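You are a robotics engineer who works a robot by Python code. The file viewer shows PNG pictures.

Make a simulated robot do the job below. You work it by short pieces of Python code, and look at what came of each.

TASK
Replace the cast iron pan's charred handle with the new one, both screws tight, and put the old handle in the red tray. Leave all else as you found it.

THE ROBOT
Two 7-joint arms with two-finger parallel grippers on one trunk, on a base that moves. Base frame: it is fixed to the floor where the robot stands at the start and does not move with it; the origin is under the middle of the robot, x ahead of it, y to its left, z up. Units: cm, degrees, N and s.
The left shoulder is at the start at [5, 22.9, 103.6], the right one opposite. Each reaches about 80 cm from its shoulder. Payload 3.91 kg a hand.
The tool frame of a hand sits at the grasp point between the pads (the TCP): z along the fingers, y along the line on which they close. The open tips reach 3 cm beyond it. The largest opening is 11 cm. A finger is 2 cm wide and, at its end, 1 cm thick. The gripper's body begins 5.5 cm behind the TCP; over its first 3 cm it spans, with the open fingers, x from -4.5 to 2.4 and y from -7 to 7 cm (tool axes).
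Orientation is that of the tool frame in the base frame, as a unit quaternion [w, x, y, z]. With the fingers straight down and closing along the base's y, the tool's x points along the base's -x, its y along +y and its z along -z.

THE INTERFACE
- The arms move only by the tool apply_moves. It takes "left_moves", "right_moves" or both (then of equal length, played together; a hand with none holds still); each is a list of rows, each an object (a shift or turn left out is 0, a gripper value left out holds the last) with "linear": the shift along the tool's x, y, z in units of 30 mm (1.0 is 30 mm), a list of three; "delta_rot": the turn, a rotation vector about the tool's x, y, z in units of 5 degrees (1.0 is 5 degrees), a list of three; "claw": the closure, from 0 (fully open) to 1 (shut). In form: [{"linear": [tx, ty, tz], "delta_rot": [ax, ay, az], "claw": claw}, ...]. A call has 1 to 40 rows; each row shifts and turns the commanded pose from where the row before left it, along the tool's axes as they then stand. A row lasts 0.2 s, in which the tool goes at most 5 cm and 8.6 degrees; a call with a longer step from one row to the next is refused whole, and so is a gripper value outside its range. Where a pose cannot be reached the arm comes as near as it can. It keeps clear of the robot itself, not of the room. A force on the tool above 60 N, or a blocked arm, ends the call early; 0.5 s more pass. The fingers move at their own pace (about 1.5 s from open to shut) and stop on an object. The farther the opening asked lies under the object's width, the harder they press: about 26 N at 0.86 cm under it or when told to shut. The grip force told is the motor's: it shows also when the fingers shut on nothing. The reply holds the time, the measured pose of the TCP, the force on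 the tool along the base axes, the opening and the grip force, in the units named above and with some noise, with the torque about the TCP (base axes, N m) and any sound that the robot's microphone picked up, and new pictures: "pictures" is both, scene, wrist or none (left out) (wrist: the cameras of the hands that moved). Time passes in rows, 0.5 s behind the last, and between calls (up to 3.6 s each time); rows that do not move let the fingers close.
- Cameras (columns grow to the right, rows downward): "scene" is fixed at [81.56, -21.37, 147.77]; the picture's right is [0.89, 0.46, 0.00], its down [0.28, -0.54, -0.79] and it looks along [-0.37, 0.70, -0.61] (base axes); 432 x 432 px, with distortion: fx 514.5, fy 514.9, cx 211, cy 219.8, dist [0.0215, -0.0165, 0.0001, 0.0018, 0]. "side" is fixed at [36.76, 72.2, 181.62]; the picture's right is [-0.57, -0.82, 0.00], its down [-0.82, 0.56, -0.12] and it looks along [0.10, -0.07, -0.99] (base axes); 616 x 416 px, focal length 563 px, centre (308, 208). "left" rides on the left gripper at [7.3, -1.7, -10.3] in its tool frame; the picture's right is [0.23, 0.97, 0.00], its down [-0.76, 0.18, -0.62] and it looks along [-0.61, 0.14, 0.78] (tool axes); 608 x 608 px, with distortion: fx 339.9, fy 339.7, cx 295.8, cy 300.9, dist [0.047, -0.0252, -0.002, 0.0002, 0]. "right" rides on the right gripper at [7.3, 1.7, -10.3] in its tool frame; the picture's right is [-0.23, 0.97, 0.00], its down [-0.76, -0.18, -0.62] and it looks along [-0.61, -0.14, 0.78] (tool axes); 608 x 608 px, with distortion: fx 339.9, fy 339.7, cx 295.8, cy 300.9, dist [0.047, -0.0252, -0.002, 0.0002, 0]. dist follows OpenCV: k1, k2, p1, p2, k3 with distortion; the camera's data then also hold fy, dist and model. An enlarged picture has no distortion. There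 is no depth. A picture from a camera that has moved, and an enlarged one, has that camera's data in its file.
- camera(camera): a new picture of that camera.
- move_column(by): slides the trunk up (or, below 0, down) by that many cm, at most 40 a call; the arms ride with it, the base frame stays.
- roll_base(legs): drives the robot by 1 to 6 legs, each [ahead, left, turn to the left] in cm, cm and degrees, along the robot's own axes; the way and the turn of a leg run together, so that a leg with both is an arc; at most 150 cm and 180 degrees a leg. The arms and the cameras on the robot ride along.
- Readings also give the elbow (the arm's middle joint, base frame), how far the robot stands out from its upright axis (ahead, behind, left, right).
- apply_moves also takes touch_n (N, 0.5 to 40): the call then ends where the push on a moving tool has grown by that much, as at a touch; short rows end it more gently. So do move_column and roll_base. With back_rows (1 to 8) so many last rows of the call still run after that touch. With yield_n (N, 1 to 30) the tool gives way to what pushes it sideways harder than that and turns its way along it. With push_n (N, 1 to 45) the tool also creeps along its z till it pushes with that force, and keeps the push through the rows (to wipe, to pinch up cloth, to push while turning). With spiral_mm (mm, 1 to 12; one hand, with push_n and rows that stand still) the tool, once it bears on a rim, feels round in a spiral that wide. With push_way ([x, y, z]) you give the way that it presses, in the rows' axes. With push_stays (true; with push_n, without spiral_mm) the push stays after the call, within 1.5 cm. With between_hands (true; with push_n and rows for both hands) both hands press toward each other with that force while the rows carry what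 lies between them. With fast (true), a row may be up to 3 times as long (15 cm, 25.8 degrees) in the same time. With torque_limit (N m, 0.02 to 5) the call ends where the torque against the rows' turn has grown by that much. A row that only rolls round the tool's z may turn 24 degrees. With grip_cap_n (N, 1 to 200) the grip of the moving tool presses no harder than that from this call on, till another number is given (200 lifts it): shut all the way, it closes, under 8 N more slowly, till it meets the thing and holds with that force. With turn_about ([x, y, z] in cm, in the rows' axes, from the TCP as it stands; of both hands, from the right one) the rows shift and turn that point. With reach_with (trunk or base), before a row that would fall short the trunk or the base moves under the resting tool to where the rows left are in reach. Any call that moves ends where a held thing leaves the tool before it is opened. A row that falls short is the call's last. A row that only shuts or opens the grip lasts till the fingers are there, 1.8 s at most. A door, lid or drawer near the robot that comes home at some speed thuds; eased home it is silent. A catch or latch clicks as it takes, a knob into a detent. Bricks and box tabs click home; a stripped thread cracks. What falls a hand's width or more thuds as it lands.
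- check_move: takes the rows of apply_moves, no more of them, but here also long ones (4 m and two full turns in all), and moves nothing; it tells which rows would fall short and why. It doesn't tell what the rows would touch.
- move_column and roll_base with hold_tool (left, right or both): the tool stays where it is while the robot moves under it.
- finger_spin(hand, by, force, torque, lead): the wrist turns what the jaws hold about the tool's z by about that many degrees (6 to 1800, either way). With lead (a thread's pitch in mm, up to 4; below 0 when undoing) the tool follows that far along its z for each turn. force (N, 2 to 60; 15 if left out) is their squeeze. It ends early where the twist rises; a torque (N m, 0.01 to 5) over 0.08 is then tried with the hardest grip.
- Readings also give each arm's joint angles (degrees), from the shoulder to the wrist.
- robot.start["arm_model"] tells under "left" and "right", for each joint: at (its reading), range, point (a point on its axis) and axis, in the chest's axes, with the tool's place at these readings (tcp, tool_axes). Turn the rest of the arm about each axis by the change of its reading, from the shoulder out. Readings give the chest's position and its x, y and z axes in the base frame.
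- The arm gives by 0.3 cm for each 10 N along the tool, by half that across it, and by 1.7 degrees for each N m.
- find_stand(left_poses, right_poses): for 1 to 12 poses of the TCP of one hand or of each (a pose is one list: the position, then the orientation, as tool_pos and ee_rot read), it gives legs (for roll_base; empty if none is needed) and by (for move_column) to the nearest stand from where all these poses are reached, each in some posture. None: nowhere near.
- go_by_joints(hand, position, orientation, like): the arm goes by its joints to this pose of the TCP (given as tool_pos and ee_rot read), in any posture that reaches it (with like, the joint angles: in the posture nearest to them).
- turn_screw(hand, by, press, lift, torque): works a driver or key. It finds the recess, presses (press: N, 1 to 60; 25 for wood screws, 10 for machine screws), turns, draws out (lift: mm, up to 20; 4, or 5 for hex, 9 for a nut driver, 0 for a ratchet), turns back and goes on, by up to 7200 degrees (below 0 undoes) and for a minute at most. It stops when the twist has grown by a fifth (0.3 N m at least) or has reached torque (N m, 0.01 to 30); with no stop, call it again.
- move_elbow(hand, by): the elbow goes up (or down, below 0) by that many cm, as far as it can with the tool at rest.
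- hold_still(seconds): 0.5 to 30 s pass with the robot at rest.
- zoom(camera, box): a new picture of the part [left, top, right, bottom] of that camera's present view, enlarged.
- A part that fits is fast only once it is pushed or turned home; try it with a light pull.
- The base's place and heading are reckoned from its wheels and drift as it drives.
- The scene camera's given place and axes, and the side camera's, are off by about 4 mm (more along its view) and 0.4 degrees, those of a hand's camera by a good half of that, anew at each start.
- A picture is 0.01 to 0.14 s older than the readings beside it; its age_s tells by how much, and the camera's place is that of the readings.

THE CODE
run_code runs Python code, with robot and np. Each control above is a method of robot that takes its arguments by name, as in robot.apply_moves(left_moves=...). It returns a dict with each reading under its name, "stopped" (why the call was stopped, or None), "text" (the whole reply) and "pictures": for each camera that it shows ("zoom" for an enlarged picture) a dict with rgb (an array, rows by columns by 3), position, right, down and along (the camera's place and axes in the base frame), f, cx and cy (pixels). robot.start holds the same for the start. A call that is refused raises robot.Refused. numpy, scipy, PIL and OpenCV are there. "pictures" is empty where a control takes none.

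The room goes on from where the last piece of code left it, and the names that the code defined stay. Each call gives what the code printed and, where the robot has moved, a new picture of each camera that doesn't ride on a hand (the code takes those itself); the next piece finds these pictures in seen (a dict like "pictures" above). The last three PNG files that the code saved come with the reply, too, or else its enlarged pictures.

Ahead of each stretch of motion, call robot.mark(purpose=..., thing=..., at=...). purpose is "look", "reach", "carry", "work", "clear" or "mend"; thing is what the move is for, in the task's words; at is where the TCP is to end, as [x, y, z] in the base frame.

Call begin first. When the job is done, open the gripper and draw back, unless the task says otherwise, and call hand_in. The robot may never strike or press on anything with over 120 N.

Request:
begin()

```text
The code runs in /workdir/runs/start0.
t: 0.0
left_tool_pos: [31.91, 40.45, 100.26]
left_ee_rot: [0.0, 0.0, 1.0, 0.0]
left_wrist_force: [0.1, -0.3, -0.3]
left_moment: [0.02, 0.01, -0.01]
left_opening: 11.0
left_grip_force: 0.2
left_joint angles: [-0.5, 98.4, 26.2, 116.0, 109.7, -108.7, 31.2]
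left_elbow: [6.76, 53.57, 109.11]
right_tool_pos: [48.08, 1.78, 100.55]
right_ee_rot: [-0.001, 0.001, 1.0, 0.0]
right_wrist_force: [0.2, 0.3, 0.4]
right_moment: [0.0, -0.02, -0.03]
right_opening: 10.98
right_grip_force: 0.0
right_joint angles: [94.5, 3.0, -65.1, 70.7, 85.8, -115.2, 67.8]
right_elbow: [35.96, -22.8, 106.69]
trunk travel left (down, up): [-25.6, 24.7]
robot x, y, heading: [-0.21, -0.05, -0.2]
stands out: [52.5, 29.5, 60.0, 29.7]
chest position: [-0.05, -0.06, 103.61]
chest axes: [[1.0, 0.0, 0.0], [0.0, 1.0, 0.0], [0.0, 0.0, 1.0]]
at 0 s; pictures: scene, side
```

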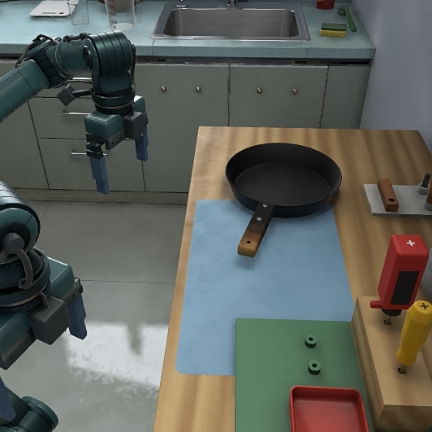

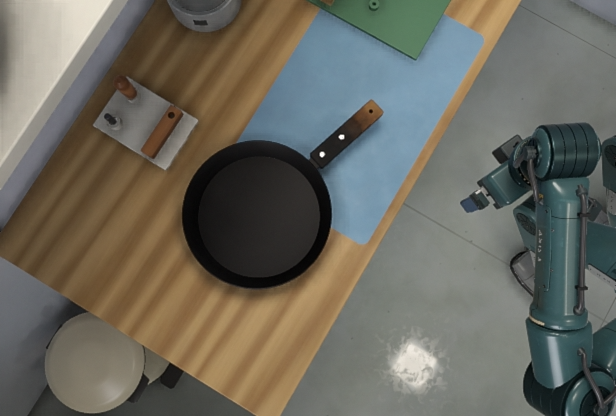

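```python
from PIL import Image
import json
print({k:v for k,v in robot.start.items() if k not in('pictures','text')})
def sv(p,n): Image.fromarray(np.asarray(p['rgb']).astype('uint8')).save(n)
def Z(cam,box,n):
    r=robot.zoom(camera=cam,box=box); p=r['pictures']['zoom']; sv(p,n); return p
z1=Z('scene',[200,130,360,290],'a.png')
z2=Z('scene',[232,232,432,432],'b.png')
z3=Z('side',[80,60,210,190],'c.png')
print({k:v for k,v in z1.items() if k!='rgb'}, z1['rgb'].shape)
```

```text
{'stopped': None, 't': 0.0, 'left_tool_pos': [31.91, 40.45, 100.26], 'left_ee_rot': [0.0, 0.0, 1.0, 0.0], 'left_wrist_force': [0.1, -0.3, -0.3], 'left_moment': [0.02, 0.01, -0.01], 'left_opening': 11.0, 'left_grip_force': 0.2, 'left_joint angles': [-0.5, 98.4, 26.2, 116.0, 109.7, -108.7, 31.2], 'left_elbow': [6.76, 53.57, 109.11], 'right_tool_pos': [48.08, 1.78, 100.55], 'right_ee_rot': [-0.001, 0.001, 1.0, 0.0], 'right_wrist_force': [0.2, 0.3, 0.4], 'right_moment': [0.0, -0.02, -0.03], 'right_opening': 10.98, 'right_grip_force': 0.0, 'right_joint angles': [94.5, 3.0, -65.1, 70.7, 85.8, -115.2, 67.8], 'right_elbow': [35.96, -22.8, 106.69], 'trunk travel left (down, up)': [-25.6, 24.7], 'robot x, y, heading': [-0.21, -0.05, -0.2], 'stands out': [52.5, 29.5, 60.0, 29.7], 'chest position': [-0.05, -0.06, 103.61], 'chest axes': [[1.0, 0.0, 0.0], [0.0, 1.0, 0.0], [0.0, 0.0, 1.0]], 'arm_model': {'left': {'at': [-0.51, 98.43, 26.15, 115.97, 109.69, -108.7, 31.23], 'range': [[-66.0, 170.0], [-23.0, 147.0], [-147.0, 147.0], [2.0, 144.0], [-164.0, 164.0], [-115.0, 115.0], [-172.0, 172.0]], 'point': [[5.0, 16.46, 0.0], [5.0, 22.9, 0.0], [5.01, 32.1, 1.36], [6.84, 53.44, 5.4], [15.41, 50.44, 9.12], [31.93, 40.42, 15.66], [31.93, 40.42, 10.16]], 'axis': [[0.0, -1.0, 0.0], [1.0, 0.0, -0.0089], [-0.0013, -0.9892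, -0.1466], [0.4328, 0.1316, -0.8918], [-0.8099, 0.4913, -0.3206], [-0.5186, -0.855, 0.0], [0.0, 0.0, 1.0]], 'slides': [False, False, False, False, False, False, False], 'tcp': [31.93, 40.42, -3.34], 'tool_axes': [[-1.0, 0.0002, 0.0], [0.0002, 1.0, 0.0], [0.0, 0.0, -1.0]]}, 'right': {'at': [94.5, 3.0, -65.12, 70.71, 85.84, -115.17, 67.78], 'range': [[-66.0, 170.0], [-23.0, 147.0], [-147.0, 147.0], [2.0, 144.0], [-164.0, 164.0], [-115.0, 115.0], [-172.0, 172.0]], 'point': [[5.0, -16.46, 0.0], [5.0, -22.9, 0.0], [14.26, -23.39, 0.73], [35.89, -22.71, 3.28], [41.05, -15.36, 7.23], [48.03, 1.73, 15.9], [48.03, 1.73, 10.4]], 'axis': [[0.0, -1.0, 0.0], [0.0785, 0.0, -0.9969], [0.9956, -0.0523, 0.0784], [-0.0931, -0.4201, 0.9027], [0.3423, 0.8378, 0.4253], [0.9257, -0.3782, -0.0001], [0.0, 0.0, -1.0]], 'slides': [False, False, False, False, False, False, False], 'tcp': [48.03, 1.73, -3.1], 'tool_axes': [[-1.0, 0.0, 0.0], [0.0, 1.0, 0.0], [0.0, 0.0, -1.0]]}}}
{'position': array([ 81.56, -21.37, 147.77]), 'right': array([0.8859, 0.4638, 0.    ]), 'down': array([ 0.2848, -0.544 , -0.7893]), 'along': array([-0.3661,  0.6992, -0.6141]), 'f': 1391.4, 'cx': 30.0, 'cy': 242.3, 'age_s': 0.093} (432, 432, 3)
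at 0 s; pictures: a.png, b.png, c.png
```

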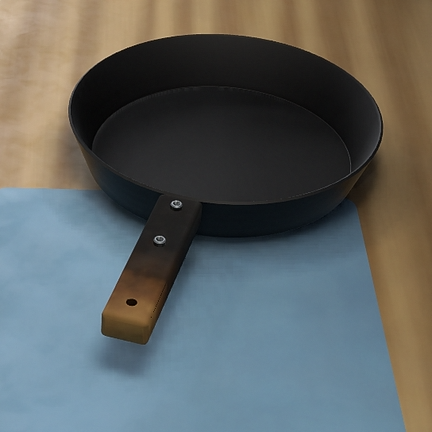

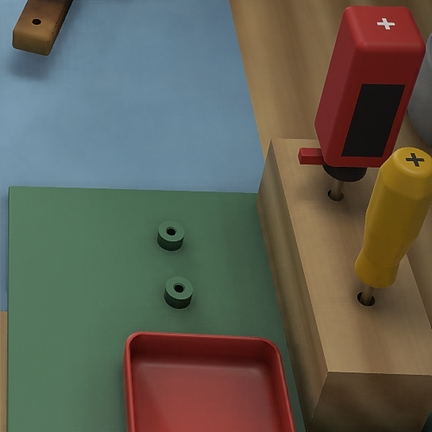

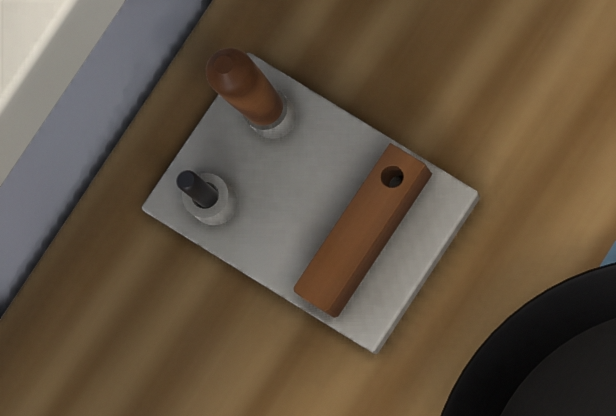

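```python
z4=Z('side',[300,90,400,180],'a.png')
z5=Z('scene',[352,160,432,240],'b.png')
z6=Z('scene',[230,195,290,260],'c.png')
for z in (z4,z5,z6): print({k:v for k,v in z.items() if k!='rgb'}, z['rgb'].shape)
```

```text
{'position': array([ 36.76,  72.2 , 181.62]), 'right': array([-0.5658, -0.8245,  0.    ]), 'down': array([-0.8185,  0.5618, -0.1201]), 'along': array([ 0.099 , -0.068 , -0.9928]), 'f': 2603.7, 'cx': 113.9, 'cy': 545.4, 'age_s': 0.062} (416, 616, 3)
{'position': array([ 81.56, -21.37, 147.77]), 'right': array([0.8859, 0.4638, 0.    ]), 'down': array([ 0.2848, -0.544 , -0.7893]), 'along': array([-0.3661,  0.6992, -0.6141]), 'f': 2787.0, 'cx': -759.9, 'cy': 322.9, 'age_s': 0.093} (432, 432, 3)
{'position': array([ 81.56, -21.37, 147.77]), 'right': array([0.8859, 0.4638, 0.    ]), 'down': array([ 0.2848, -0.544 , -0.7893]), 'along': array([-0.3661,  0.6992, -0.6141]), 'f': 3424.6, 'cx': -109.7, 'cy': 164.6, 'age_s': 0.093} (432, 432, 3)
at 0 s; pictures: a.png, b.png, c.png
```

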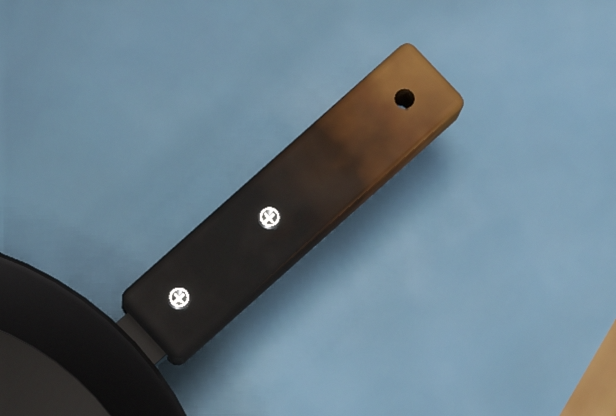

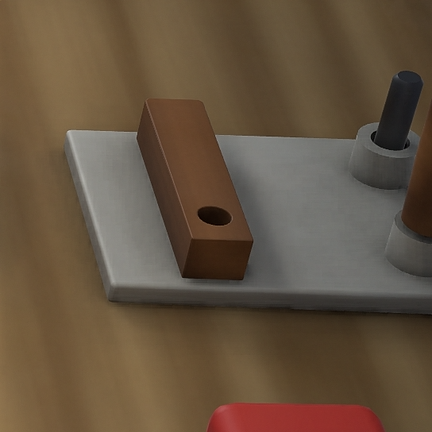

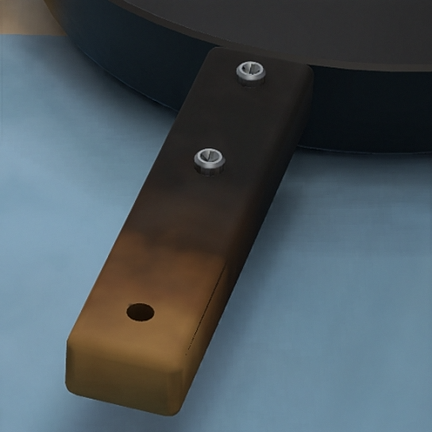

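```python
def C(cam,n):
    r=robot.camera(camera=cam); p=r['pictures'][cam]; sv(p,n); return p
l0=C('left','a.png'); r0=C('right','b.png')
for z in (l0,r0): print({k:v for k,v in z.items() if k!='rgb'}, z['rgb'].shape)
```

```text
{'position': array([ 24.65,  38.82, 110.41]), 'right': array([-0.2261,  0.9741,  0.0017]), 'down': array([0.762 , 0.1757, 0.6234]), 'along': array([ 0.6069,  0.1423, -0.782 ]), 'f': 339.9, 'cx': 295.8, 'cy': 300.9, 'fy': 339.7, 'dist': array([ 0.047 , -0.0252, -0.002 ,  0.0002,  0.    ]), 'model': 'radial', 'age_s': 0.033} (608, 608, 3)
{'position': array([ 40.79,   3.65, 110.87]), 'right': array([ 2.264e-01,  9.741e-01, -7.000e-04]), 'down': array([ 0.7614, -0.1766,  0.6238]), 'along': array([ 0.6075, -0.1416, -0.7816]), 'f': 339.9, 'cx': 295.8, 'cy': 300.9, 'fy': 339.7, 'dist': array([ 0.047 , -0.0252, -0.002 ,  0.0002,  0.    ]), 'model': 'radial', 'age_s': 0.016} (608, 608, 3)
at 0 s; pictures: a.png, b.png
```

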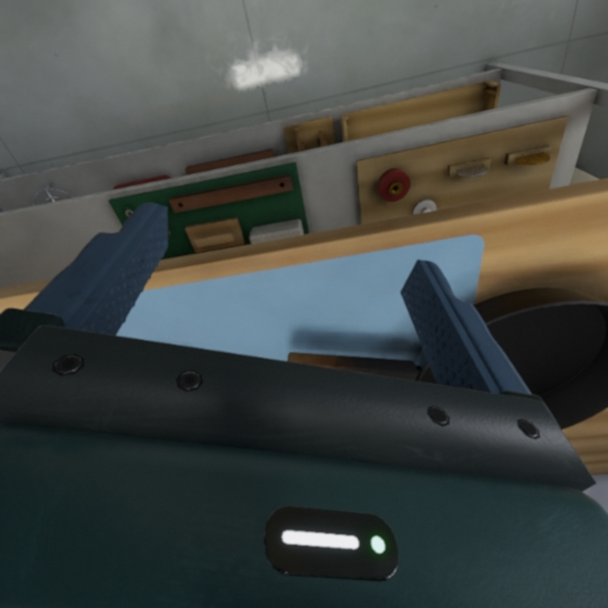

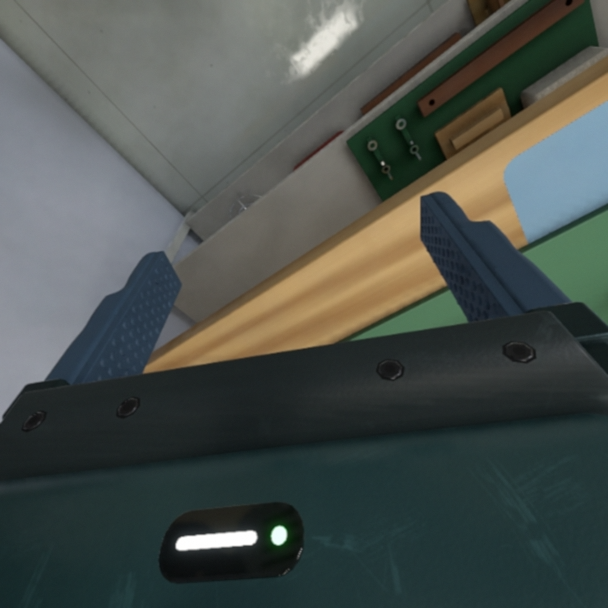

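```python
import cv2
from scipy.spatial.transform import Rotation as Rot
np.set_printoptions(precision=3,suppress=True,linewidth=160)
def ray(p,u,v):
    fx=p['f']; fy=p.get('fy',fx)
    if p.get('dist') is not None:
        K=np.array([[fx,0,p['cx']],[0,fy,p['cy']],[0,0,1.]])
        x,y=cv2.undistortPoints(np.array([[[u,v]]],float),K,np.array(p['dist'],float))[0,0]
    else: x,y=(u-p['cx'])/fx,(v-p['cy'])/fy
    d=np.array(p['along'])+x*np.array(p['right'])+y*np.array(p['down'])
    return np.array(p['position'],float),d/np.linalg.norm(d)
def tri(*obs):
    A=np.zeros((3,3));b=np.zeros(3);rs=[]
    for p,u,v in obs:
        o,d=ray(p,u,v);M=np.eye(3)-np.outer(d,d);A+=M;b+=M@o;rs.append((o,M))
    X=np.linalg.solve(A,b)
    return X,[round(float(np.linalg.norm(M@(X-o))),3) for o,M in rs]
def onz(p,u,v,z):
    o,d=ray(p,u,v);return o+d*(z-o[2])/d[2]
def proj(p,X):
    q=np.array(X,float)-p['position'];x=q@p['right']/(q@p['along']);y=q@p['down']/(q@p['along'])
    if p.get('dist') is not None:
        k1,k2,p1,p2,k3=p['dist'];r2=x*x+y*y;k=1+k1*r2+k2*r2*r2+k3*r2**3
        x,y=x*k+2*p1*x*y+p2*(r2+2*x*x),y*k+p1*(r2+2*y*y)+2*p2*x*y
    return np.array([p['cx']+p['f']*x,p['cy']+p.get('fy',p['f'])*y])
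print('s1',tri((z4,179,298),(z6,250,69)))
print('s2',tri((z4,269,217),(z6,209,157)))
print('hole',tri((z4,404,98),(z6,140,312)))
S0=robot.start['pictures']['scene'];D0=robot.start['pictures']['side']
print('mat corner far-left',tri((S0,197,200),(D0,363,246)))
print('mat corner near-left',tri((S0,176,373),(D0,485,36)))
print('green corner',tri((S0,236,319),(D0,416,58)))
print('plate corner',tri((z5,109,288),(z3,478,192)))
print('block hole',tri((z5,214,215),(z3,392,177)))
print('seat',tri((z2,171,232),(D0,374,5)))
z7=Z('side',[300,0,500,135],'a.png')
z8=Z('side',[150,0,280,88],'b.png')
z9=Z('scene',[352,225,432,335],'c.png')
```

```text
s1 (array([52.424, 58.296, 86.037]), [0.189, 0.189])
s2 (array([53.058, 53.736, 86.002]), [0.2, 0.2])
hole (array([54.006, 46.792, 85.611]), [0.213, 0.213])
mat corner far-left (array([35.315, 60.83 , 80.048]), [0.317, 0.317])
mat corner near-left (array([54.628, 19.105, 80.136]), [0.341, 0.341])
green corner (array([58.367, 32.673, 80.834]), [0.287, 0.287])
plate corner (array([71.393, 72.665, 81.07 ]), [0.178, 0.178])
block hole (array([74.167, 76.187, 83.295]), [0.084, 0.084])
seat (array([71.048, 33.574, 81.829]), [0.155, 0.155])
at 0 s; pictures: a.png, b.png, c.png
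```

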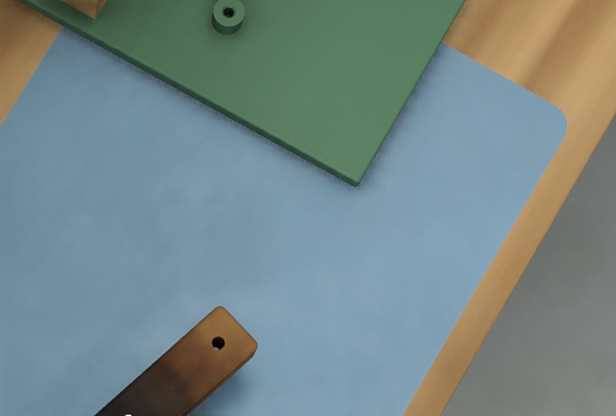

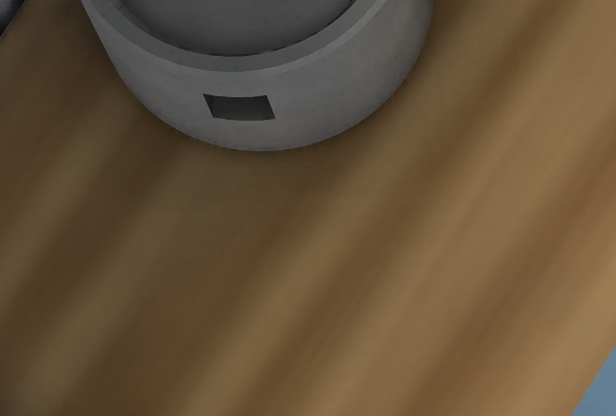

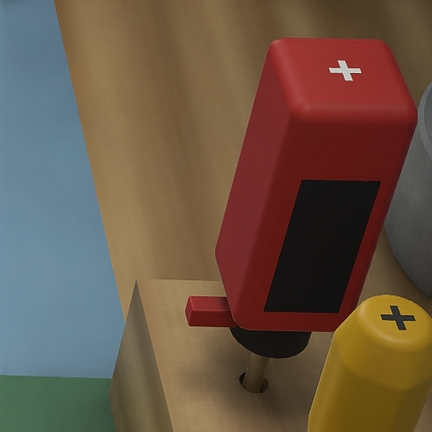

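```python
a=onz(S0,199,126,80);b=onz(S0,152,431,80);c=onz(D0,283,412,80);d=onz(D0,521,2,80)
print(a,b,c,d)
for p,q in((a,b),(c,d)): e=p-q;print(np.degrees(np.arctan2(e[1],e[0]))-90)
TH=np.radians(24.7);U=np.array([np.cos(TH),np.sin(TH),0]);W=np.array([-np.sin(TH),np.cos(TH),0]);ZZ=np.array([0,0,1.])
def T(X): X=np.array(X,float);return np.array([X@U,X@W,X[2]])
def B(u,w,z): return u*U+w*W+z*ZZ
for n,X in dict(a=a,b=b,c=c,d=d,s1=[52.424,58.296,86.037],s2=[53.058,53.736,86],seat1=onz(z2,171,232,81.8),seat2=onz(z2,179,288,81.8),tray1=onz(z2,127,335,83),tray2=onz(z2,283,340,83),green=[58.367,32.673,80.8]).items(): print(n,np.array(X),T(X))
for z in (84,86,88,90): print(z,T(onz(z2,336,195,z)),T(onz(z2,367,299,z)),T(onz(z2,272,139,z)),T(onz(z2,328,373,z)))
print('blockfoot',T(onz(z7,96,18,80.8)),T(onz(z2,258,194,80.8)))
print('green edge from right cam',T(onz(r0,340,342,80.8)),T(onz(r0,606,214,80.8)))
za=Z('left',[270,290,450,410],'a.png')
zb=Z('right',[320,200,608,400],'b.png')
print('shelf',T(tri((l0,180,204),(r0,432,102))[0]),T(tri((l0,109,198),(r0,346,140))[0]),T(tri((l0,52,196),(r0,243,205))[0]))
```

```text
[18.362 92.072 80.   ] [56.155  9.269 80.   ] [19.863 89.071 80.   ] [56.506  9.526 80.   ]
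24.532608678530977
24.733603244575605
a [18.362 92.072 80.   ] [55.156 75.975 80.   ]
b [56.155  9.269 80.   ] [ 54.89  -15.044  80.   ]
c [19.863 89.071 80.   ] [55.266 72.622 80.   ]
d [56.506  9.526 80.   ] [ 55.317 -14.958  80.   ]
s1 [52.424 58.296 86.037] [71.988 31.056 86.037]
s2 [53.058 53.736 86.   ] [70.658 26.648 86.   ]
seat1 [70.906 33.518 81.8  ] [78.425  0.822 81.8  ]
seat2 [73.039 29.026 81.8  ] [78.486 -4.15  81.8  ]
tray1 [71.332 22.901 83.   ] [74.376 -9.002 83.   ]
tray2 [80.657 27.351 83.   ] [84.707 -8.855 83.   ]
green [58.367 32.673 80.8  ] [66.68   5.294 80.8  ]
84 [90.554  3.103 84.   ] [90.659 -6.041 84.   ] [86.795  8.6   84.   ] [ 86.836 -11.833  84.   ]
86 [89.758  1.328 86.   ] [89.86  -7.529 86.   ] [86.117  6.653 86.   ] [ 86.156 -13.139  86.   ]
88 [88.962 -0.447 88.   ] [89.06  -9.018 88.   ] [85.438  4.705 88.   ] [ 85.477 -14.446  88.   ]
90 [88.166 -2.222 90.   ] [ 88.261 -10.506  90.   ] [84.76   2.758 90.   ] [ 84.797 -15.753  90.   ]
blockfoot [85.733  4.571 80.8  ] [85.777  5.735 80.8  ]
green edge from right cam [ 66.133 -28.107  80.8  ] [67.003  0.429 80.8  ]
shelf [60.148 -2.297 46.645] [ 57.017 -16.412  44.365] [ 61.983 -51.569  13.209]
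at 0 s; pictures: a.png, b.png
```

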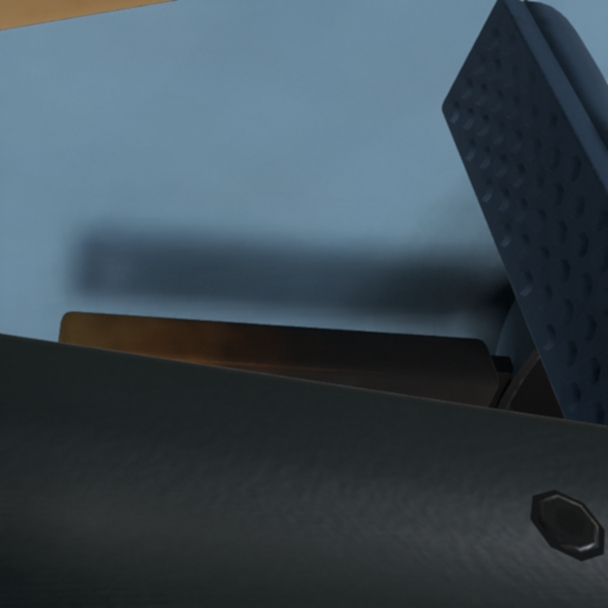

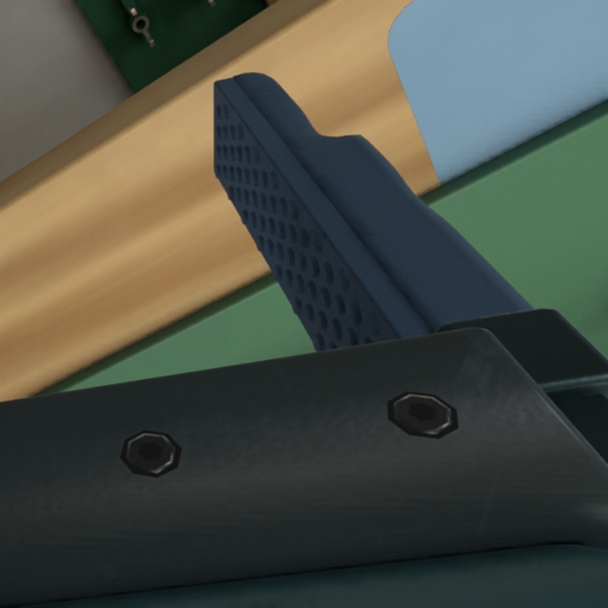

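```python
def onw(p,u,v,w):
    o,d=ray(p,u,v);return T(o+d*(w-o@W)/(d@W))
def onu(p,u,v,uu):
    o,d=ray(p,u,v);return T(o+d*(uu-o@U)/(d@U))
for w in (0.4,-0.5):
  print('top',onw(z9,345,70,w),'hole',onw(z9,253,382,w))
  for n,px in dict(topfl=(296,116),topfr=(417,116),padtl=(302,180),padtr=(380,181),padbl=(265,311),padbr=(342,313),botl=(243,328),botr=(345,331)).items(): print(n,onw(z9,*px,w-2))
  print('bar',onw(z9,189,312,w-.5),onw(z9,187,326,w-.5),onw(z9,230,312,w-.5))
def Rdown(yaw):  # fingers down, tool -x points along table heading+yaw
    a=TH+np.radians(yaw);f=np.array([np.cos(a),np.sin(a),0]);x=-f;z=-ZZ;return np.array([x,np.cross(z,x),z]).T
def q_of(R): q=Rot.from_matrix(R).as_quat();return [float(q[3]),float(q[0]),float(q[1]),float(q[2])]
def R_of(q): return Rot.from_quat([q[1],q[2],q[3],q[0]]).as_matrix()
def pose(u,w,z,R): return [float(x) for x in B(u,w,z)]+q_of(R)
R0=Rdown(0)
drv=[pose(89.4,0.4,99,R0),pose(89.4,0.4,108,R0)]
rest=[pose(72,31,103,R0),pose(78.4,-4.2,99,R0)]
for kw in (dict(left_poses=drv),dict(right_poses=drv),dict(left_poses=drv+rest),dict(right_poses=drv+rest),dict(left_poses=drv+rest,right_poses=[pose(69,21,86,R0),pose(79,-14,85,R0)])):
    r=robot.find_stand(**kw);print(list(kw),r['text'])
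zc=Z('side',[470,190,616,416],'a.png')
```

```text
top [ 89.094   0.4   102.936] hole [89.286  0.4   87.043]
topfl [ 87.075  -1.6   102.534]
topfr [ 91.009  -1.6   102.713]
padtl [87.913 -1.6   99.639]
padtr [90.526 -1.6   99.72 ]
padbl [88.029 -1.6   93.13 ]
padbr [90.769 -1.6   93.176]
botl [87.432 -1.6   92.195]
botr [91.094 -1.6   92.241]
bar [85.926 -0.1   91.343] [85.995 -0.1   90.582] [87.425 -0.1   91.426]
top [ 88.695  -0.5   103.685] hole [88.884 -0.5   88.057]
topfl [ 86.695  -2.5   103.318]
topfr [ 90.561  -2.5   103.495]
padtl [ 87.518  -2.5   100.474]
padtr [ 90.087  -2.5   100.553]
padbl [87.632 -2.5   94.077]
padbr [90.325 -2.5   94.123]
botl [87.046 -2.5   93.159]
botr [90.645 -2.5   93.204]
bar [85.577 -1.    92.295] [85.644 -1.    91.546] [87.05  -1.    92.376]
['left_poses'] legs: [[22.5, 7.5, 0.0], [0.0, 0.0, -15.0]]
by: 20.0
['right_poses'] legs: [[15.0, 22.5, 0.0], [0.0, 0.0, 60.0]]
by: 20.0
['left_poses'] legs: [[22.5, 7.5, 0.0], [0.0, 0.0, -15.0]]
by: 20.0
['right_poses'] legs: [[15.0, 22.5, 0.0], [0.0, 0.0, 60.0]]
by: 20.0
['left_poses', 'right_poses'] legs: None
by: None
at 0 s; pictures: scene, side, a.png
```

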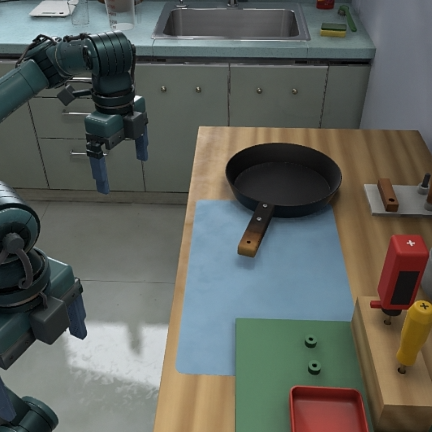

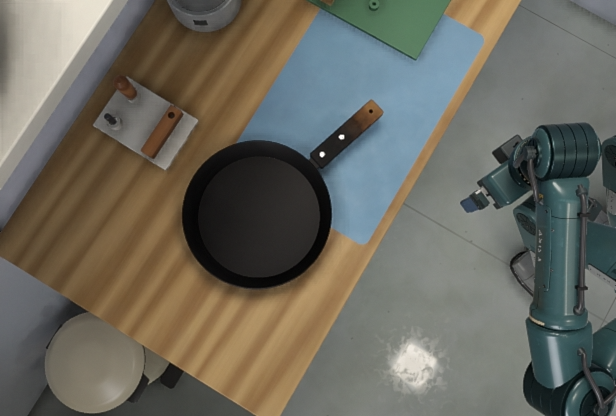

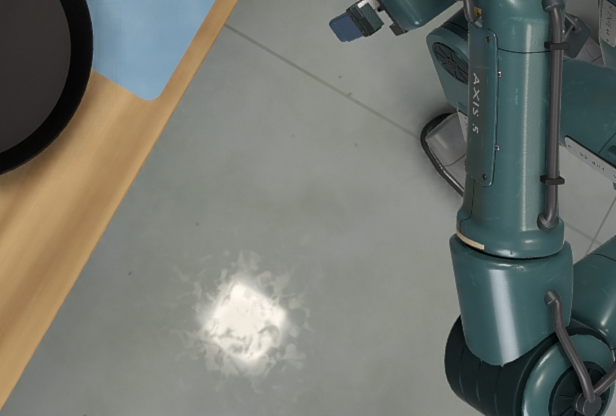

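```python
for z in (5,15,25): print(z,onz(zc,420,135,z),onz(zc,450,112,z),onz(zc,462,196,z))
for z in (40,50,60): print('knee',z,onz(zc,427,40,z),onz(zc,450,63,z))
AM=robot.start['arm_model']
def fk(hand,q,full=False):
    m=AM[hand];R=np.eye(3);t=np.zeros(3);pts=[]
    for i in range(7):
        p=np.array(m['point'][i]);a=np.array(m['axis'][i]);a=a/np.linalg.norm(a)
        pts.append(R@p+t)
        Ri=Rot.from_rotvec(a*np.radians(q[i]-m['at'][i])).as_matrix();ti=p-Ri@p
        t=R@ti+t;R=R@Ri
    P=R@np.array(m['tcp'])+t;RR=R@np.array(m['tool_axes']).T
    return (P,RR,pts) if full else (P,RR)
from scipy.optimize import least_squares
def ik(hand,P,R,q0,wreg=0.002):
    rg=np.array(AM[hand]['range']);q0=np.clip(np.array(q0,float),rg[:,0]+.5,rg[:,1]-.5)
    def f(q):
        p,r=fk(hand,q);return np.r_[p-P,np.degrees(Rot.from_matrix(r@R.T).as_rotvec())*0.5,wreg*(q-q0)]
    s=least_squares(f,q0,bounds=(rg[:,0],rg[:,1]));return s.x,np.linalg.norm(s.fun[:6])
def tochest(stand,P,R):
    u,w,h,z=stand;Rz=Rot.from_euler('z',TH+np.radians(h)).as_matrix()
    return Rz.T@(P-B(u,w,z)),Rz.T@R
print(T([22.5,7.5,0]),T([15,22.5,0]))
print(T(robot.start['left_tool_pos']),T(robot.start['right_tool_pos']))
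```

```text
5 [ 4.442 18.101  5.   ] [ 4.671 11.555  5.   ] [-7.74  18.418  5.   ]
15 [ 6.272 21.164 15.   ] [ 6.487 14.989 15.   ] [-5.221 21.463 15.   ]
25 [ 8.101 24.227 25.   ] [ 8.304 18.422 25.   ] [-2.701 24.508 25.   ]
knee 40 [20.703 20.211 40.   ] [16.381 19.522 40.   ]
knee 50 [21.837 23.882 50.   ] [17.82  23.241 50.   ]
knee 60 [22.971 27.553 60.   ] [19.259 26.961 60.   ]
[23.575 -2.588  0.   ] [23.03  14.173  0.   ]
[ 45.893  23.415 100.26 ] [ 44.425 -18.474 100.55 ]
at 0 s; pictures: none, as the robot has not moved
```

```python
qL=robot.start['left_joint angles'];qR=robot.start['right_joint angles']
def test(stand,hand,lst,q0):
    out=[];q=q0
    for (u,w,z,R) in lst:
        P,RR=tochest(stand,B(u,w,z),R);q,e=ik(hand,P,RR,q);out.append((round(e,2),np.round(q).astype(int).tolist()))
    return out
Ld=[(89.3,0.4,98,R0),(89.3,0.4,107,R0),(72,31,103,R0),(78.4,-4.2,99,R0)]
for st in [(24,-5,-25,120),(26,-8,-15,120),(28,-10,0,120),(30,-10,0,120),(30,-5,-10,120),(28,0,-20,120)]:
    print(st)
    for o in test(st,'left',Ld,qL): print('  L',o)
    for o in test(st,'right',[(69,21,86,R0),(79,-14,85,R0),(78,-25,83,R0)],qR): print('  R',o)
for st in [(24,14,30,120),(26,15,20,120),(28,20,10,120),(30,20,0,120),(28,14,20,120)]:
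    print(st)
    for o in test(st,'right',Ld,qR): print('  R',o)
    for o in test(st,'left',[(69,21,86,R0),(79,-14,85,R0),(78,-25,83,R0)],qL): print('  L',o)
for uu in (84,88,92,96):
    r=robot.find_stand(left_poses=[pose(uu,23,99,R0)],right_poses=[pose(uu,-23,99,R0)]);print(uu,r['legs'],r['by'], T([*r['legs'][0][:2],0]) if r['legs'] else '')
```

```text
(24, -5, -25, 120)
  L (np.float64(0.17), [-66, 147, 36, 68, 127, -63, 42])
  L (np.float64(0.0), [-57, 147, 38, 67, 129, -74, 40])
  L (np.float64(0.0), [0, 136, -41, 111, 134, -48, 10])
  L (np.float64(0.0), [-56, 147, 35, 95, 120, -57, 65])
  R (np.float64(18.02), [57, -23, -90, 69, 56, -72, 67])
  R (np.float64(2.96), [71, -23, -90, 26, 75, -75, 26])
  R (np.float64(0.64), [71, -23, -87, 8, 77, -73, 7])
(26, -8, -15, 120)
  L (np.float64(3.85), [-66, 147, 44, 77, 119, -62, 45])
  L (np.float64(1.9), [-66, 147, 58, 70, 115, -79, 44])
  L (np.float64(0.0), [-62, 85, 68, 107, 89, -96, 27])
  L (np.float64(0.97), [-66, 147, 53, 95, 110, -65, 66])
  R (np.float64(15.33), [61, -23, -90, 64, 60, -73, 73])
  R (np.float64(0.0), [69, -13, -84, 38, 69, -80, 36])
  R (np.float64(0.0), [67, 5, -84, 53, 70, -79, 33])
(28, -10, 0, 120)
  L (np.float64(11.85), [-66, 147, 54, 89, 111, -58, 46])
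  L (np.float64(10.11), [-66, 147, 65, 84, 110, -71, 45])
  L (np.float64(0.0), [-61, 110, 57, 98, 99, -84, 24])
  L (np.float64(8.67), [-66, 147, 59, 103, 106, -61, 62])
  R (np.float64(9.59), [66, -23, -90, 55, 66, -75, 79])
  R (np.float64(0.0), [70, 13, -89, 70, 73, -80, 58])
  R (np.float64(0.0), [68, 30, -89, 81, 73, -77, 52])
(30, -10, 0, 120)
  L (np.float64(10.65), [-66, 147, 54, 91, 110, -58, 48])
  L (np.float64(8.88), [-66, 147, 66, 86, 110, -72, 47])
  L (np.float64(0.0), [-61, 106, 59, 103, 97, -86, 26])
  L (np.float64(7.84), [-66, 147, 60, 106, 105, -62, 65])
  R (np.float64(9.19), [65, -23, -90, 57, 65, -76, 81])
  R (np.float64(0.0), [69, 15, -89, 76, 72, -81, 62])
  R (np.float64(0.0), [67, 33, -90, 86, 71, -77, 56])
(30, -5, -10, 120)
  L (np.float64(6.71), [-66, 147, 51, 88, 112, -61, 54])
  L (np.float64(4.84), [-66, 147, 64, 82, 111, -76, 53])
  L (np.float64(0.0), [-63, 91, 66, 115, 92, -93, 36])
  L (np.float64(5.12), [-66, 147, 58, 105, 106, -63, 73])
  R (np.float64(9.65), [62, -23, -90, 64, 61, -78, 77])
  R (np.float64(0.0), [68, 8, -86, 69, 69, -83, 51])
  R (np.float64(0.0), [66, 24, -86, 76, 70, -79, 43])
(28, 0, -20, 120)
  L (np.float64(4.02), [-66, 147, 47, 82, 116, -62, 56])
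  L (np.float64(2.06), [-66, 147, 61, 75, 113, -79, 55])
  L (np.float64(0.0), [-65, 81, 71, 121, 90, -97, 43])
  L (np.float64(2.96), [-66, 147, 56, 100, 107, -64, 77])
  R (np.float64(10.63), [60, -23, -90, 67, 59, -79, 70])
  R (np.float64(0.0), [68, -5, -83, 49, 68, -82, 34])
  R (np.float64(0.0), [67, 9, -83, 54, 69, -80, 25])
(24, 14, 30, 120)
  R (np.float64(0.0), [72, 63, -69, 79, 81, -93, 44])
  R (np.float64(0.0), [82, 62, -66, 78, 83, -105, 44])
  R (np.float64(0.0), [80, 24, -71, 87, 79, -104, 90])
  R (np.float64(0.0), [72, 84, -75, 109, 88, -88, 54])
  L (np.float64(27.9), [-66, 147, 54, 122, 94, -40, 53])
  L (np.float64(57.2), [-66, 147, 65, 131, 93, -31, 65])
  L (np.float64(65.84), [-66, 147, 66, 134, 92, -29, 69])
(26, 15, 20, 120)
  R (np.float64(0.0), [74, 49, -69, 74, 78, -95, 43])
  R (np.float64(0.0), [83, 48, -67, 73, 80, -106, 43])
  R (np.float64(0.0), [80, 11, -72, 81, 77, -104, 87])
  R (np.float64(0.0), [70, 70, -70, 106, 84, -93, 55])
  L (np.float64(22.17), [-66, 147, 51, 121, 94, -41, 61])
  L (np.float64(52.05), [-66, 147, 63, 127, 94, -32, 70])
  L (np.float64(61.14), [-66, 147, 64, 130, 93, -30, 74])
(28, 20, 10, 120)
  R (np.float64(0.0), [76, 40, -71, 69, 76, -95, 36])
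  R (np.float64(0.0), [85, 39, -69, 68, 79, -105, 37])
  R (np.float64(0.0), [79, 6, -73, 84, 78, -104, 85])
  R (np.float64(0.0), [71, 62, -69, 102, 82, -96, 48])
  L (np.float64(19.59), [-66, 147, 50, 123, 92, -42, 72])
  L (np.float64(50.0), [-66, 147, 61, 124, 95, -33, 77])
  L (np.float64(59.55), [-66, 147, 63, 127, 94, -30, 80])
(30, 20, 0, 120)
  R (np.float64(0.0), [79, 26, -73, 61, 75, -95, 34])
  R (np.float64(0.0), [87, 25, -71, 60, 79, -104, 34])
  R (np.float64(0.0), [81, -6, -75, 77, 77, -103, 81])
  R (np.float64(0.0), [73, 48, -70, 97, 79, -98, 47])
  L (np.float64(14.05), [-66, 147, 46, 123, 91, -43, 82])
  L (np.float64(43.84), [-66, 147, 59, 120, 96, -34, 82])
  L (np.float64(53.61), [-66, 147, 60, 122, 95, -31, 85])
(28, 14, 20, 120)
  R (np.float64(0.0), [73, 50, -69, 80, 78, -96, 47])
  R (np.float64(0.0), [82, 50, -66, 79, 81, -106, 47])
  R (np.float64(0.0), [80, 9, -72, 83, 77, -104, 90])
  R (np.float64(0.0), [70, 71, -70, 111, 84, -93, 59])
  L (np.float64(20.65), [-66, 147, 51, 122, 93, -41, 62])
  L (np.float64(50.5), [-66, 147, 62, 128, 94, -33, 71])
  L (np.float64(59.65), [-66, 147, 64, 131, 93, -30, 75])
84 [[22.5, 7.5, 0.0], [0.0, 0.0, 30.0]] 10.0 [23.575 -2.588  0.   ]
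88 None None 
92 None None 
96 None None
at 0 s; pictures: scene, side
```

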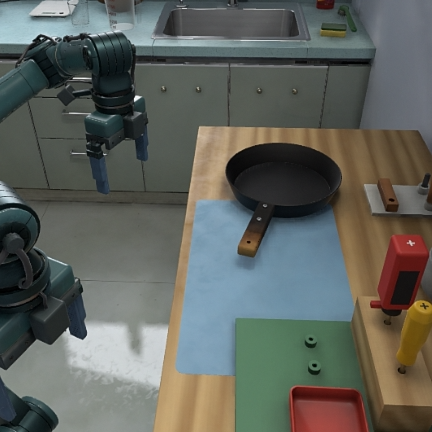

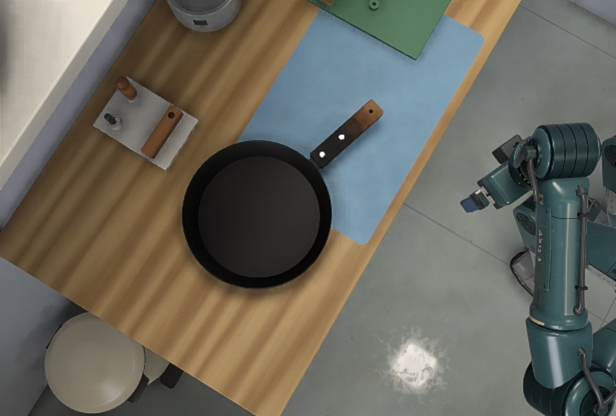

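```python
res=set()
for uu in (88,91,94,97,100):
  for ww in (-6,0,6,12):
    r=robot.find_stand(left_poses=[pose(uu,ww,99,R0)])
    if r['legs']:
        t=T([*r['legs'][0][:2],0]);h=sum(l[2] for l in r['legs'])-24.7
        res.add((round(t[0],1),round(t[1],1),round(h),r['by']))
for uu in (84,85,86,87):
  for ww in (-8,-4,0,4,8,12):
    r=robot.find_stand(left_poses=[pose(uu,23+ww,99,R0)],right_poses=[pose(uu,-23+ww,99,R0)])
    if r['legs']:
        t=T([*r['legs'][0][:2],0]);h=sum(l[2] for l in r['legs'])-24.7
        res.add((round(t[0],1),round(t[1],1),round(h),r['by']))
for x in sorted(res): print([float(v) for v in x])
rng=np.random.default_rng(0)
st=(25,-5,-20,120)
P,RR=tochest(st,B(89.3,.4,98),R0)
rg=np.array(AM['left']['range'])
for i in range(12):
    q,e=ik('left',P,RR,rng.uniform(rg[:,0],rg[:,1]));
    if e<.1: print(np.round(q),fk('left',q,True)[2][3])
```

```text
[23.6, -2.6, -55.0, 0.0]
[23.6, -2.6, -55.0, 10.0]
[23.6, -2.6, -40.0, 0.0]
[23.6, -2.6, -40.0, 10.0]
[23.6, -2.6, 5.0, 10.0]
[24.1, -19.3, -55.0, 10.0]
[24.1, -19.3, -40.0, 0.0]
[24.1, -19.3, -40.0, 10.0]
[ 113.   23. -147.   64.  135.  -62.   38.] [32.265 34.219  9.684]
[ 113.  -14.  147.   64. -139.  -61.   -5.] [33.658 16.706 10.276]
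[ 103.  -23.  121.   64. -113.  -72.  -14.] [33.724 12.353  5.378]
[  77.   35.  -70.   64. -105.   96. -133.] [31.048 38.912 -5.512]
[  92.   36. -101.   64.  -84.   82. -132.] [31.364 39.323  0.711]
[  58.   19.  -23.   64.   33. -115.   32.] [ 31.1    32.043 -14.158]
[  66.   29.  -47.   64.   57. -106.   42.] [ 30.967  36.652 -10.093]
[107. -20. 132.  64.  58.  67. 168.] [33.733 13.777  7.514]
at 0 s; pictures: scene, side
```

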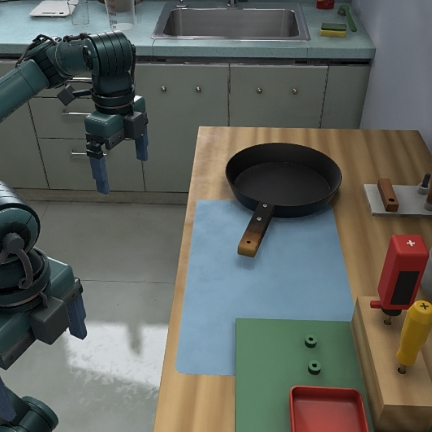

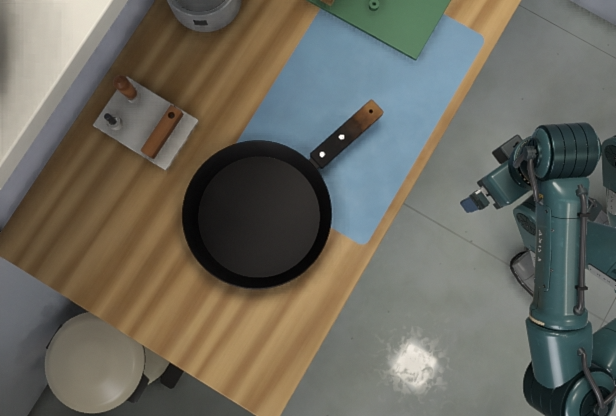

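```python
HD=np.array([52.424,58.296,0])-np.array([54.006,46.792,0]);HD/=np.linalg.norm(HD)  # handle axis, toward the pan
print('handle dir (table)',np.degrees(np.arctan2(HD@W,HD@U)))
def Rh(d,tilt,camtop):
    t=np.radians(tilt);z=d*np.sin(t)-ZZ*np.cos(t);x=d*np.cos(t)+ZZ*np.sin(t)
    if not camtop:x=-x
    return np.array([x,np.cross(z,x),z]).T
def ikm(hand,P,R,q0):
    rg=np.array(AM[hand]['range']);mid=rg.mean(1);half=(rg[:,1]-rg[:,0])/2
    def f(q):
        p,r=fk(hand,q);return np.r_[p-P,np.degrees(Rot.from_matrix(r@R.T).as_rotvec())*0.5,0.1*((q-mid)/half)**3]
    s=least_squares(f,np.clip(q0,rg[:,0]+1,rg[:,1]-1),bounds=(rg[:,0],rg[:,1]),max_nfev=60);return s.x,np.linalg.norm(s.fun[:6])
qn=np.array([77,35,-70,64,75,-96,47.])
def test(stand,hand,lst,q0=qn):
    for (u,w,z,R) in lst:
        P,RR=tochest(stand,B(u,w,z),R);q,e=ikm(hand,P,RR,q0);print('  ',hand,(u,w,z),round(e,2),np.round(q).astype(int).tolist())
Ld=[(89.3,0.4,98,R0),(89.3,0.4,106,R0),(72,31,106,R0),(78.4,-4.2,97,R0)]
for st in [(25,-5,-15,114),(25,-2,-15,114),(25,0,-13,114)]:
    print(st);test(st,'left',Ld)
    test(st,'right',[(68.8,20.5,85,Rh(HD,t,c)) for t in (20,35,45) for c in (False,True)])
```

```text
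handle dir (table) 73.1300541265303
(25, -5, -15, 114)
   left (89.3, 0.4, 98) 0.0 [95, 26, -95, 56, 95, -91, 44]
   left (89.3, 0.4, 106) 0.0 [103, 24, -94, 51, 98, -98, 42]
   left (72, 31, 106) 0.0 [98, 87, -78, 104, 95, -109, 33]
   left (78.4, -4.2, 97) 0.0 [98, 32, -98, 87, 97, -86, 69]
   right (68.8, 20.5, 85) 7.43 [68, -23, -90, 63, 68, -61, -1]
   right (68.8, 20.5, 85) 7.64 [65, -23, -86, 61, 67, -63, 172]
   right (68.8, 20.5, 85) 3.91 [65, -23, -90, 61, 67, -49, -4]
   right (68.8, 20.5, 85) 4.0 [62, -23, -87, 60, 66, -51, 172]
   right (68.8, 20.5, 85) 1.88 [62, -23, -90, 59, 67, -40, -7]
   right (68.8, 20.5, 85) 1.88 [62, -23, -89, 59, 67, -41, 172]
(25, -2, -15, 114)
   left (89.3, 0.4, 98) 0.0 [95, 21, -94, 51, 95, -91, 45]
   left (89.3, 0.4, 106) 0.0 [104, 19, -97, 46, 101, -97, 42]
   left (72, 31, 106) 0.0 [105, 84, -85, 106, 97, -108, 38]
   left (78.4, -4.2, 97) 0.0 [98, 27, -98, 83, 98, -86, 70]
   right (68.8, 20.5, 85) 5.04 [69, -23, -90, 62, 70, -63, -3]
   right (68.8, 20.5, 85) 5.2 [66, -23, -86, 60, 68, -65, 172]
   right (68.8, 20.5, 85) 1.48 [66, -23, -90, 59, 70, -51, -6]
   right (68.8, 20.5, 85) 1.51 [64, -23, -88, 59, 68, -52, 172]
   right (68.8, 20.5, 85) 0.0 [61, -22, -86, 60, 67, -44, -11]
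   right (68.8, 20.5, 85) 0.0 [51, -23, -74, 60, 55, -52, 163]
(25, 0, -13, 114)
   left (89.3, 0.4, 98) 0.0 [94, 13, -92, 43, 94, -92, 43]
   left (89.3, 0.4, 106) 0.0 [102, 10, -94, 37, 99, -98, 40]
   left (72, 31, 106) 0.0 [111, 79, -93, 106, 99, -105, 42]
   left (78.4, -4.2, 97) 0.0 [97, 20, -98, 77, 98, -87, 69]
   right (68.8, 20.5, 85) 2.5 [71, -23, -90, 59, 72, -65, -4]
   right (68.8, 20.5, 85) 2.67 [67, -23, -85, 58, 67, -68, 172]
   right (68.8, 20.5, 85) 0.0 [65, -20, -87, 61, 67, -54, -7]
   right (68.8, 20.5, 85) 0.0 [54, -22, -72, 61, 52, -64, 167]
   right (68.8, 20.5, 85) 0.0 [61, -15, -85, 67, 64, -45, -8]
   right (68.8, 20.5, 85) 0.0 [46, -18, -67, 67, 49, -57, 162]
at 0 s; pictures: none, as the robot has not moved
```

```python
robot.mark(purpose='reach',thing='electric screwdriver',at=[31.9,40.5,111.3])
last=robot.move_column(by=11);print(last['text'])
l1=C('left','a.png'); r1=C('right','b.png')
```

```text
t: 2.0
left_tool_pos: [31.97, 40.46, 111.22]
left_ee_rot: [0.0, 0.0, 1.0, 0.0]
left_wrist_force: [0.1, -0.5, -0.8]
left_moment: [0.02, 0.01, 0.0]
left_opening: 11.0
left_grip_force: 0.1
left_joint angles: [-0.2, 98.7, 25.9, 115.9, 109.9, -108.6, 31.2]
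left_elbow: [6.98, 53.43, 119.89]
right_tool_pos: [48.07, 1.72, 111.29]
right_ee_rot: [-0.001, 0.001, 1.0, 0.0]
right_wrist_force: [0.3, 0.1, 0.4]
right_moment: [-0.02, 0.01, 0.0]
right_opening: 10.98
right_grip_force: 0.0
right_joint angles: [94.7, 3.0, -65.3, 70.6, 86.0, -115.1, 67.8]
right_elbow: [35.86, -22.87, 117.48]
trunk travel left (down, up): [-36.6, 13.7]
robot x, y, heading: [-0.21, -0.05, -0.2]
stands out: [52.6, 29.5, 59.9, 29.7]
chest position: [0.1, -0.02, 114.39]
chest axes: [[1.0, 0.0, -0.0002], [0.0, 1.0, -0.0001], [0.0002, 0.0001, 1.0]]
at 2 s; pictures: scene, side, a.png, b.png
```

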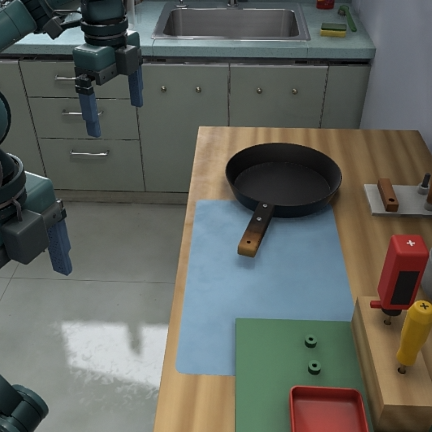

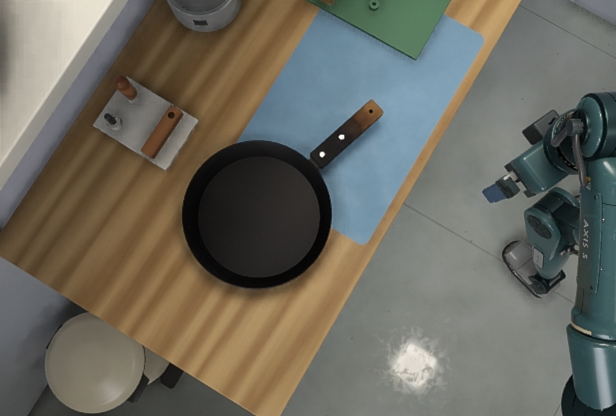

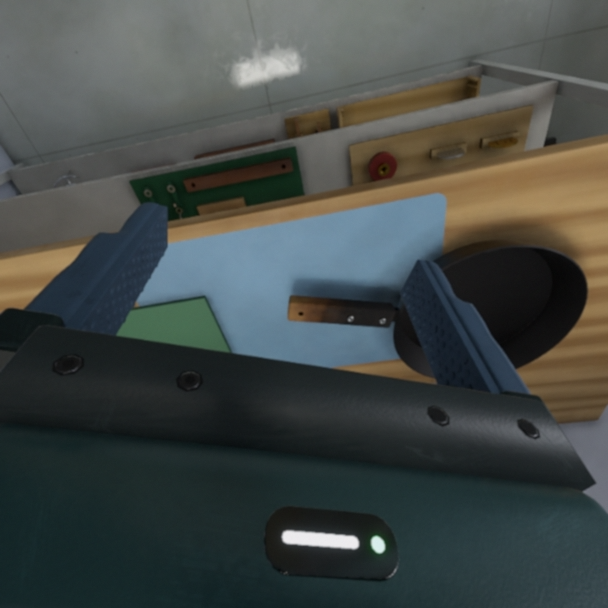

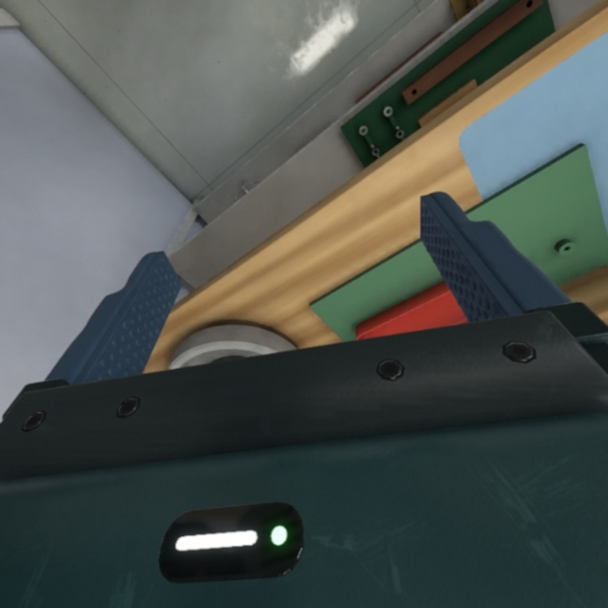

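```python
print(T(onz(r1,310,304,80.8)),T(onz(r1,357,327,83)),T(onz(r1,230,330,84)))
za=Z('left',[280,255,410,385],'a.png')
zb=Z('scene',[280,372,380,432],'b.png')
zc=Z('side',[470,170,616,320],'c.png')
```

```text
[ 66.015 -32.519  80.8  ] [ 72.717 -28.499  83.   ] [ 60.484 -43.704  84.   ]
at 2 s; pictures: a.png, b.png, c.png
```

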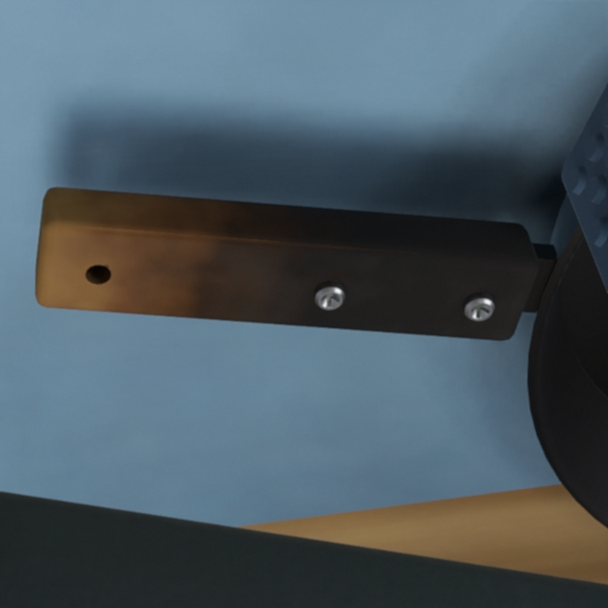

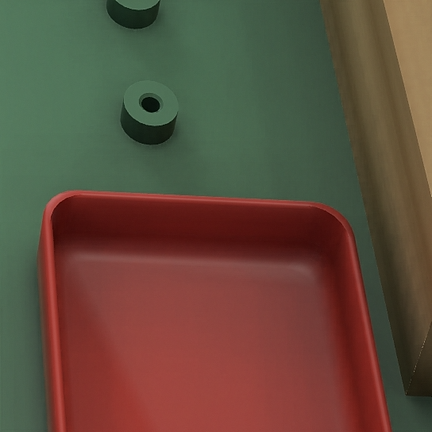

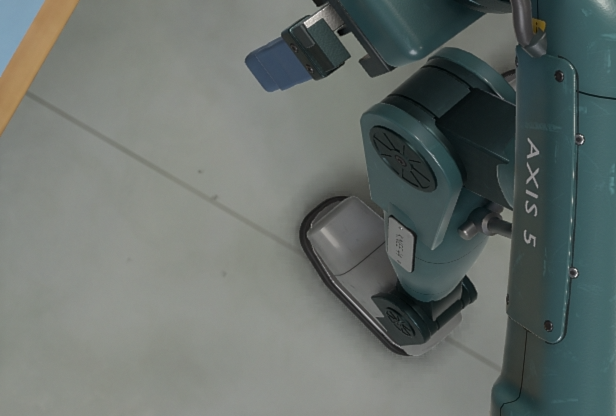

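```python
robot.mark(purpose='reach',thing='electric screwdriver',at=[float(x) for x in B(66.2,32.2,111.2)])
last=robot.roll_base(legs=[[24.8,8.5,11.9]]);print(last['text'])
l2=C('left','a.png'); r2=C('right','b.png')
print(T(last['chest position']))
```

```text
t: 4.1
left_tool_pos: [46.47, 56.73, 111.3]
left_ee_rot: [0.0, -0.099, 0.995, 0.0]
left_wrist_force: [-0.3, -1.0, -0.2]
left_moment: [0.01, 0.0, 0.01]
left_opening: 11.0
left_grip_force: 0.1
left_joint angles: [-0.2, 98.8, 25.9, 115.8, 110.0, -108.6, 31.2]
left_elbow: [19.05, 64.42, 119.82]
right_tool_pos: [69.89, 21.84, 111.46]
right_ee_rot: [0.0, -0.099, 0.995, 0.0]
right_wrist_force: [0.1, 0.8, 1.1]
right_moment: [0.01, -0.01, -0.04]
right_opening: 10.98
right_grip_force: 0.1
right_joint angles: [94.8, 3.0, -65.2, 70.5, 86.1, -115.2, 67.7]
right_elbow: [62.87, -4.69, 117.78]
trunk travel left (down, up): [-36.4, 13.9]
robot x, y, heading: [23.15, 10.68, 11.0]
stands out: [52.6, 29.5, 60.0, 29.7]
chest position: [23.08, 10.73, 114.35]
chest axes: [[0.9807, 0.1956, -0.0003], [-0.1956, 0.9807, -0.0002], [0.0002, 0.0003, 1.0]]
[ 25.452   0.104 114.35 ]
at 4 s; pictures: scene, side, a.png, b.png
```

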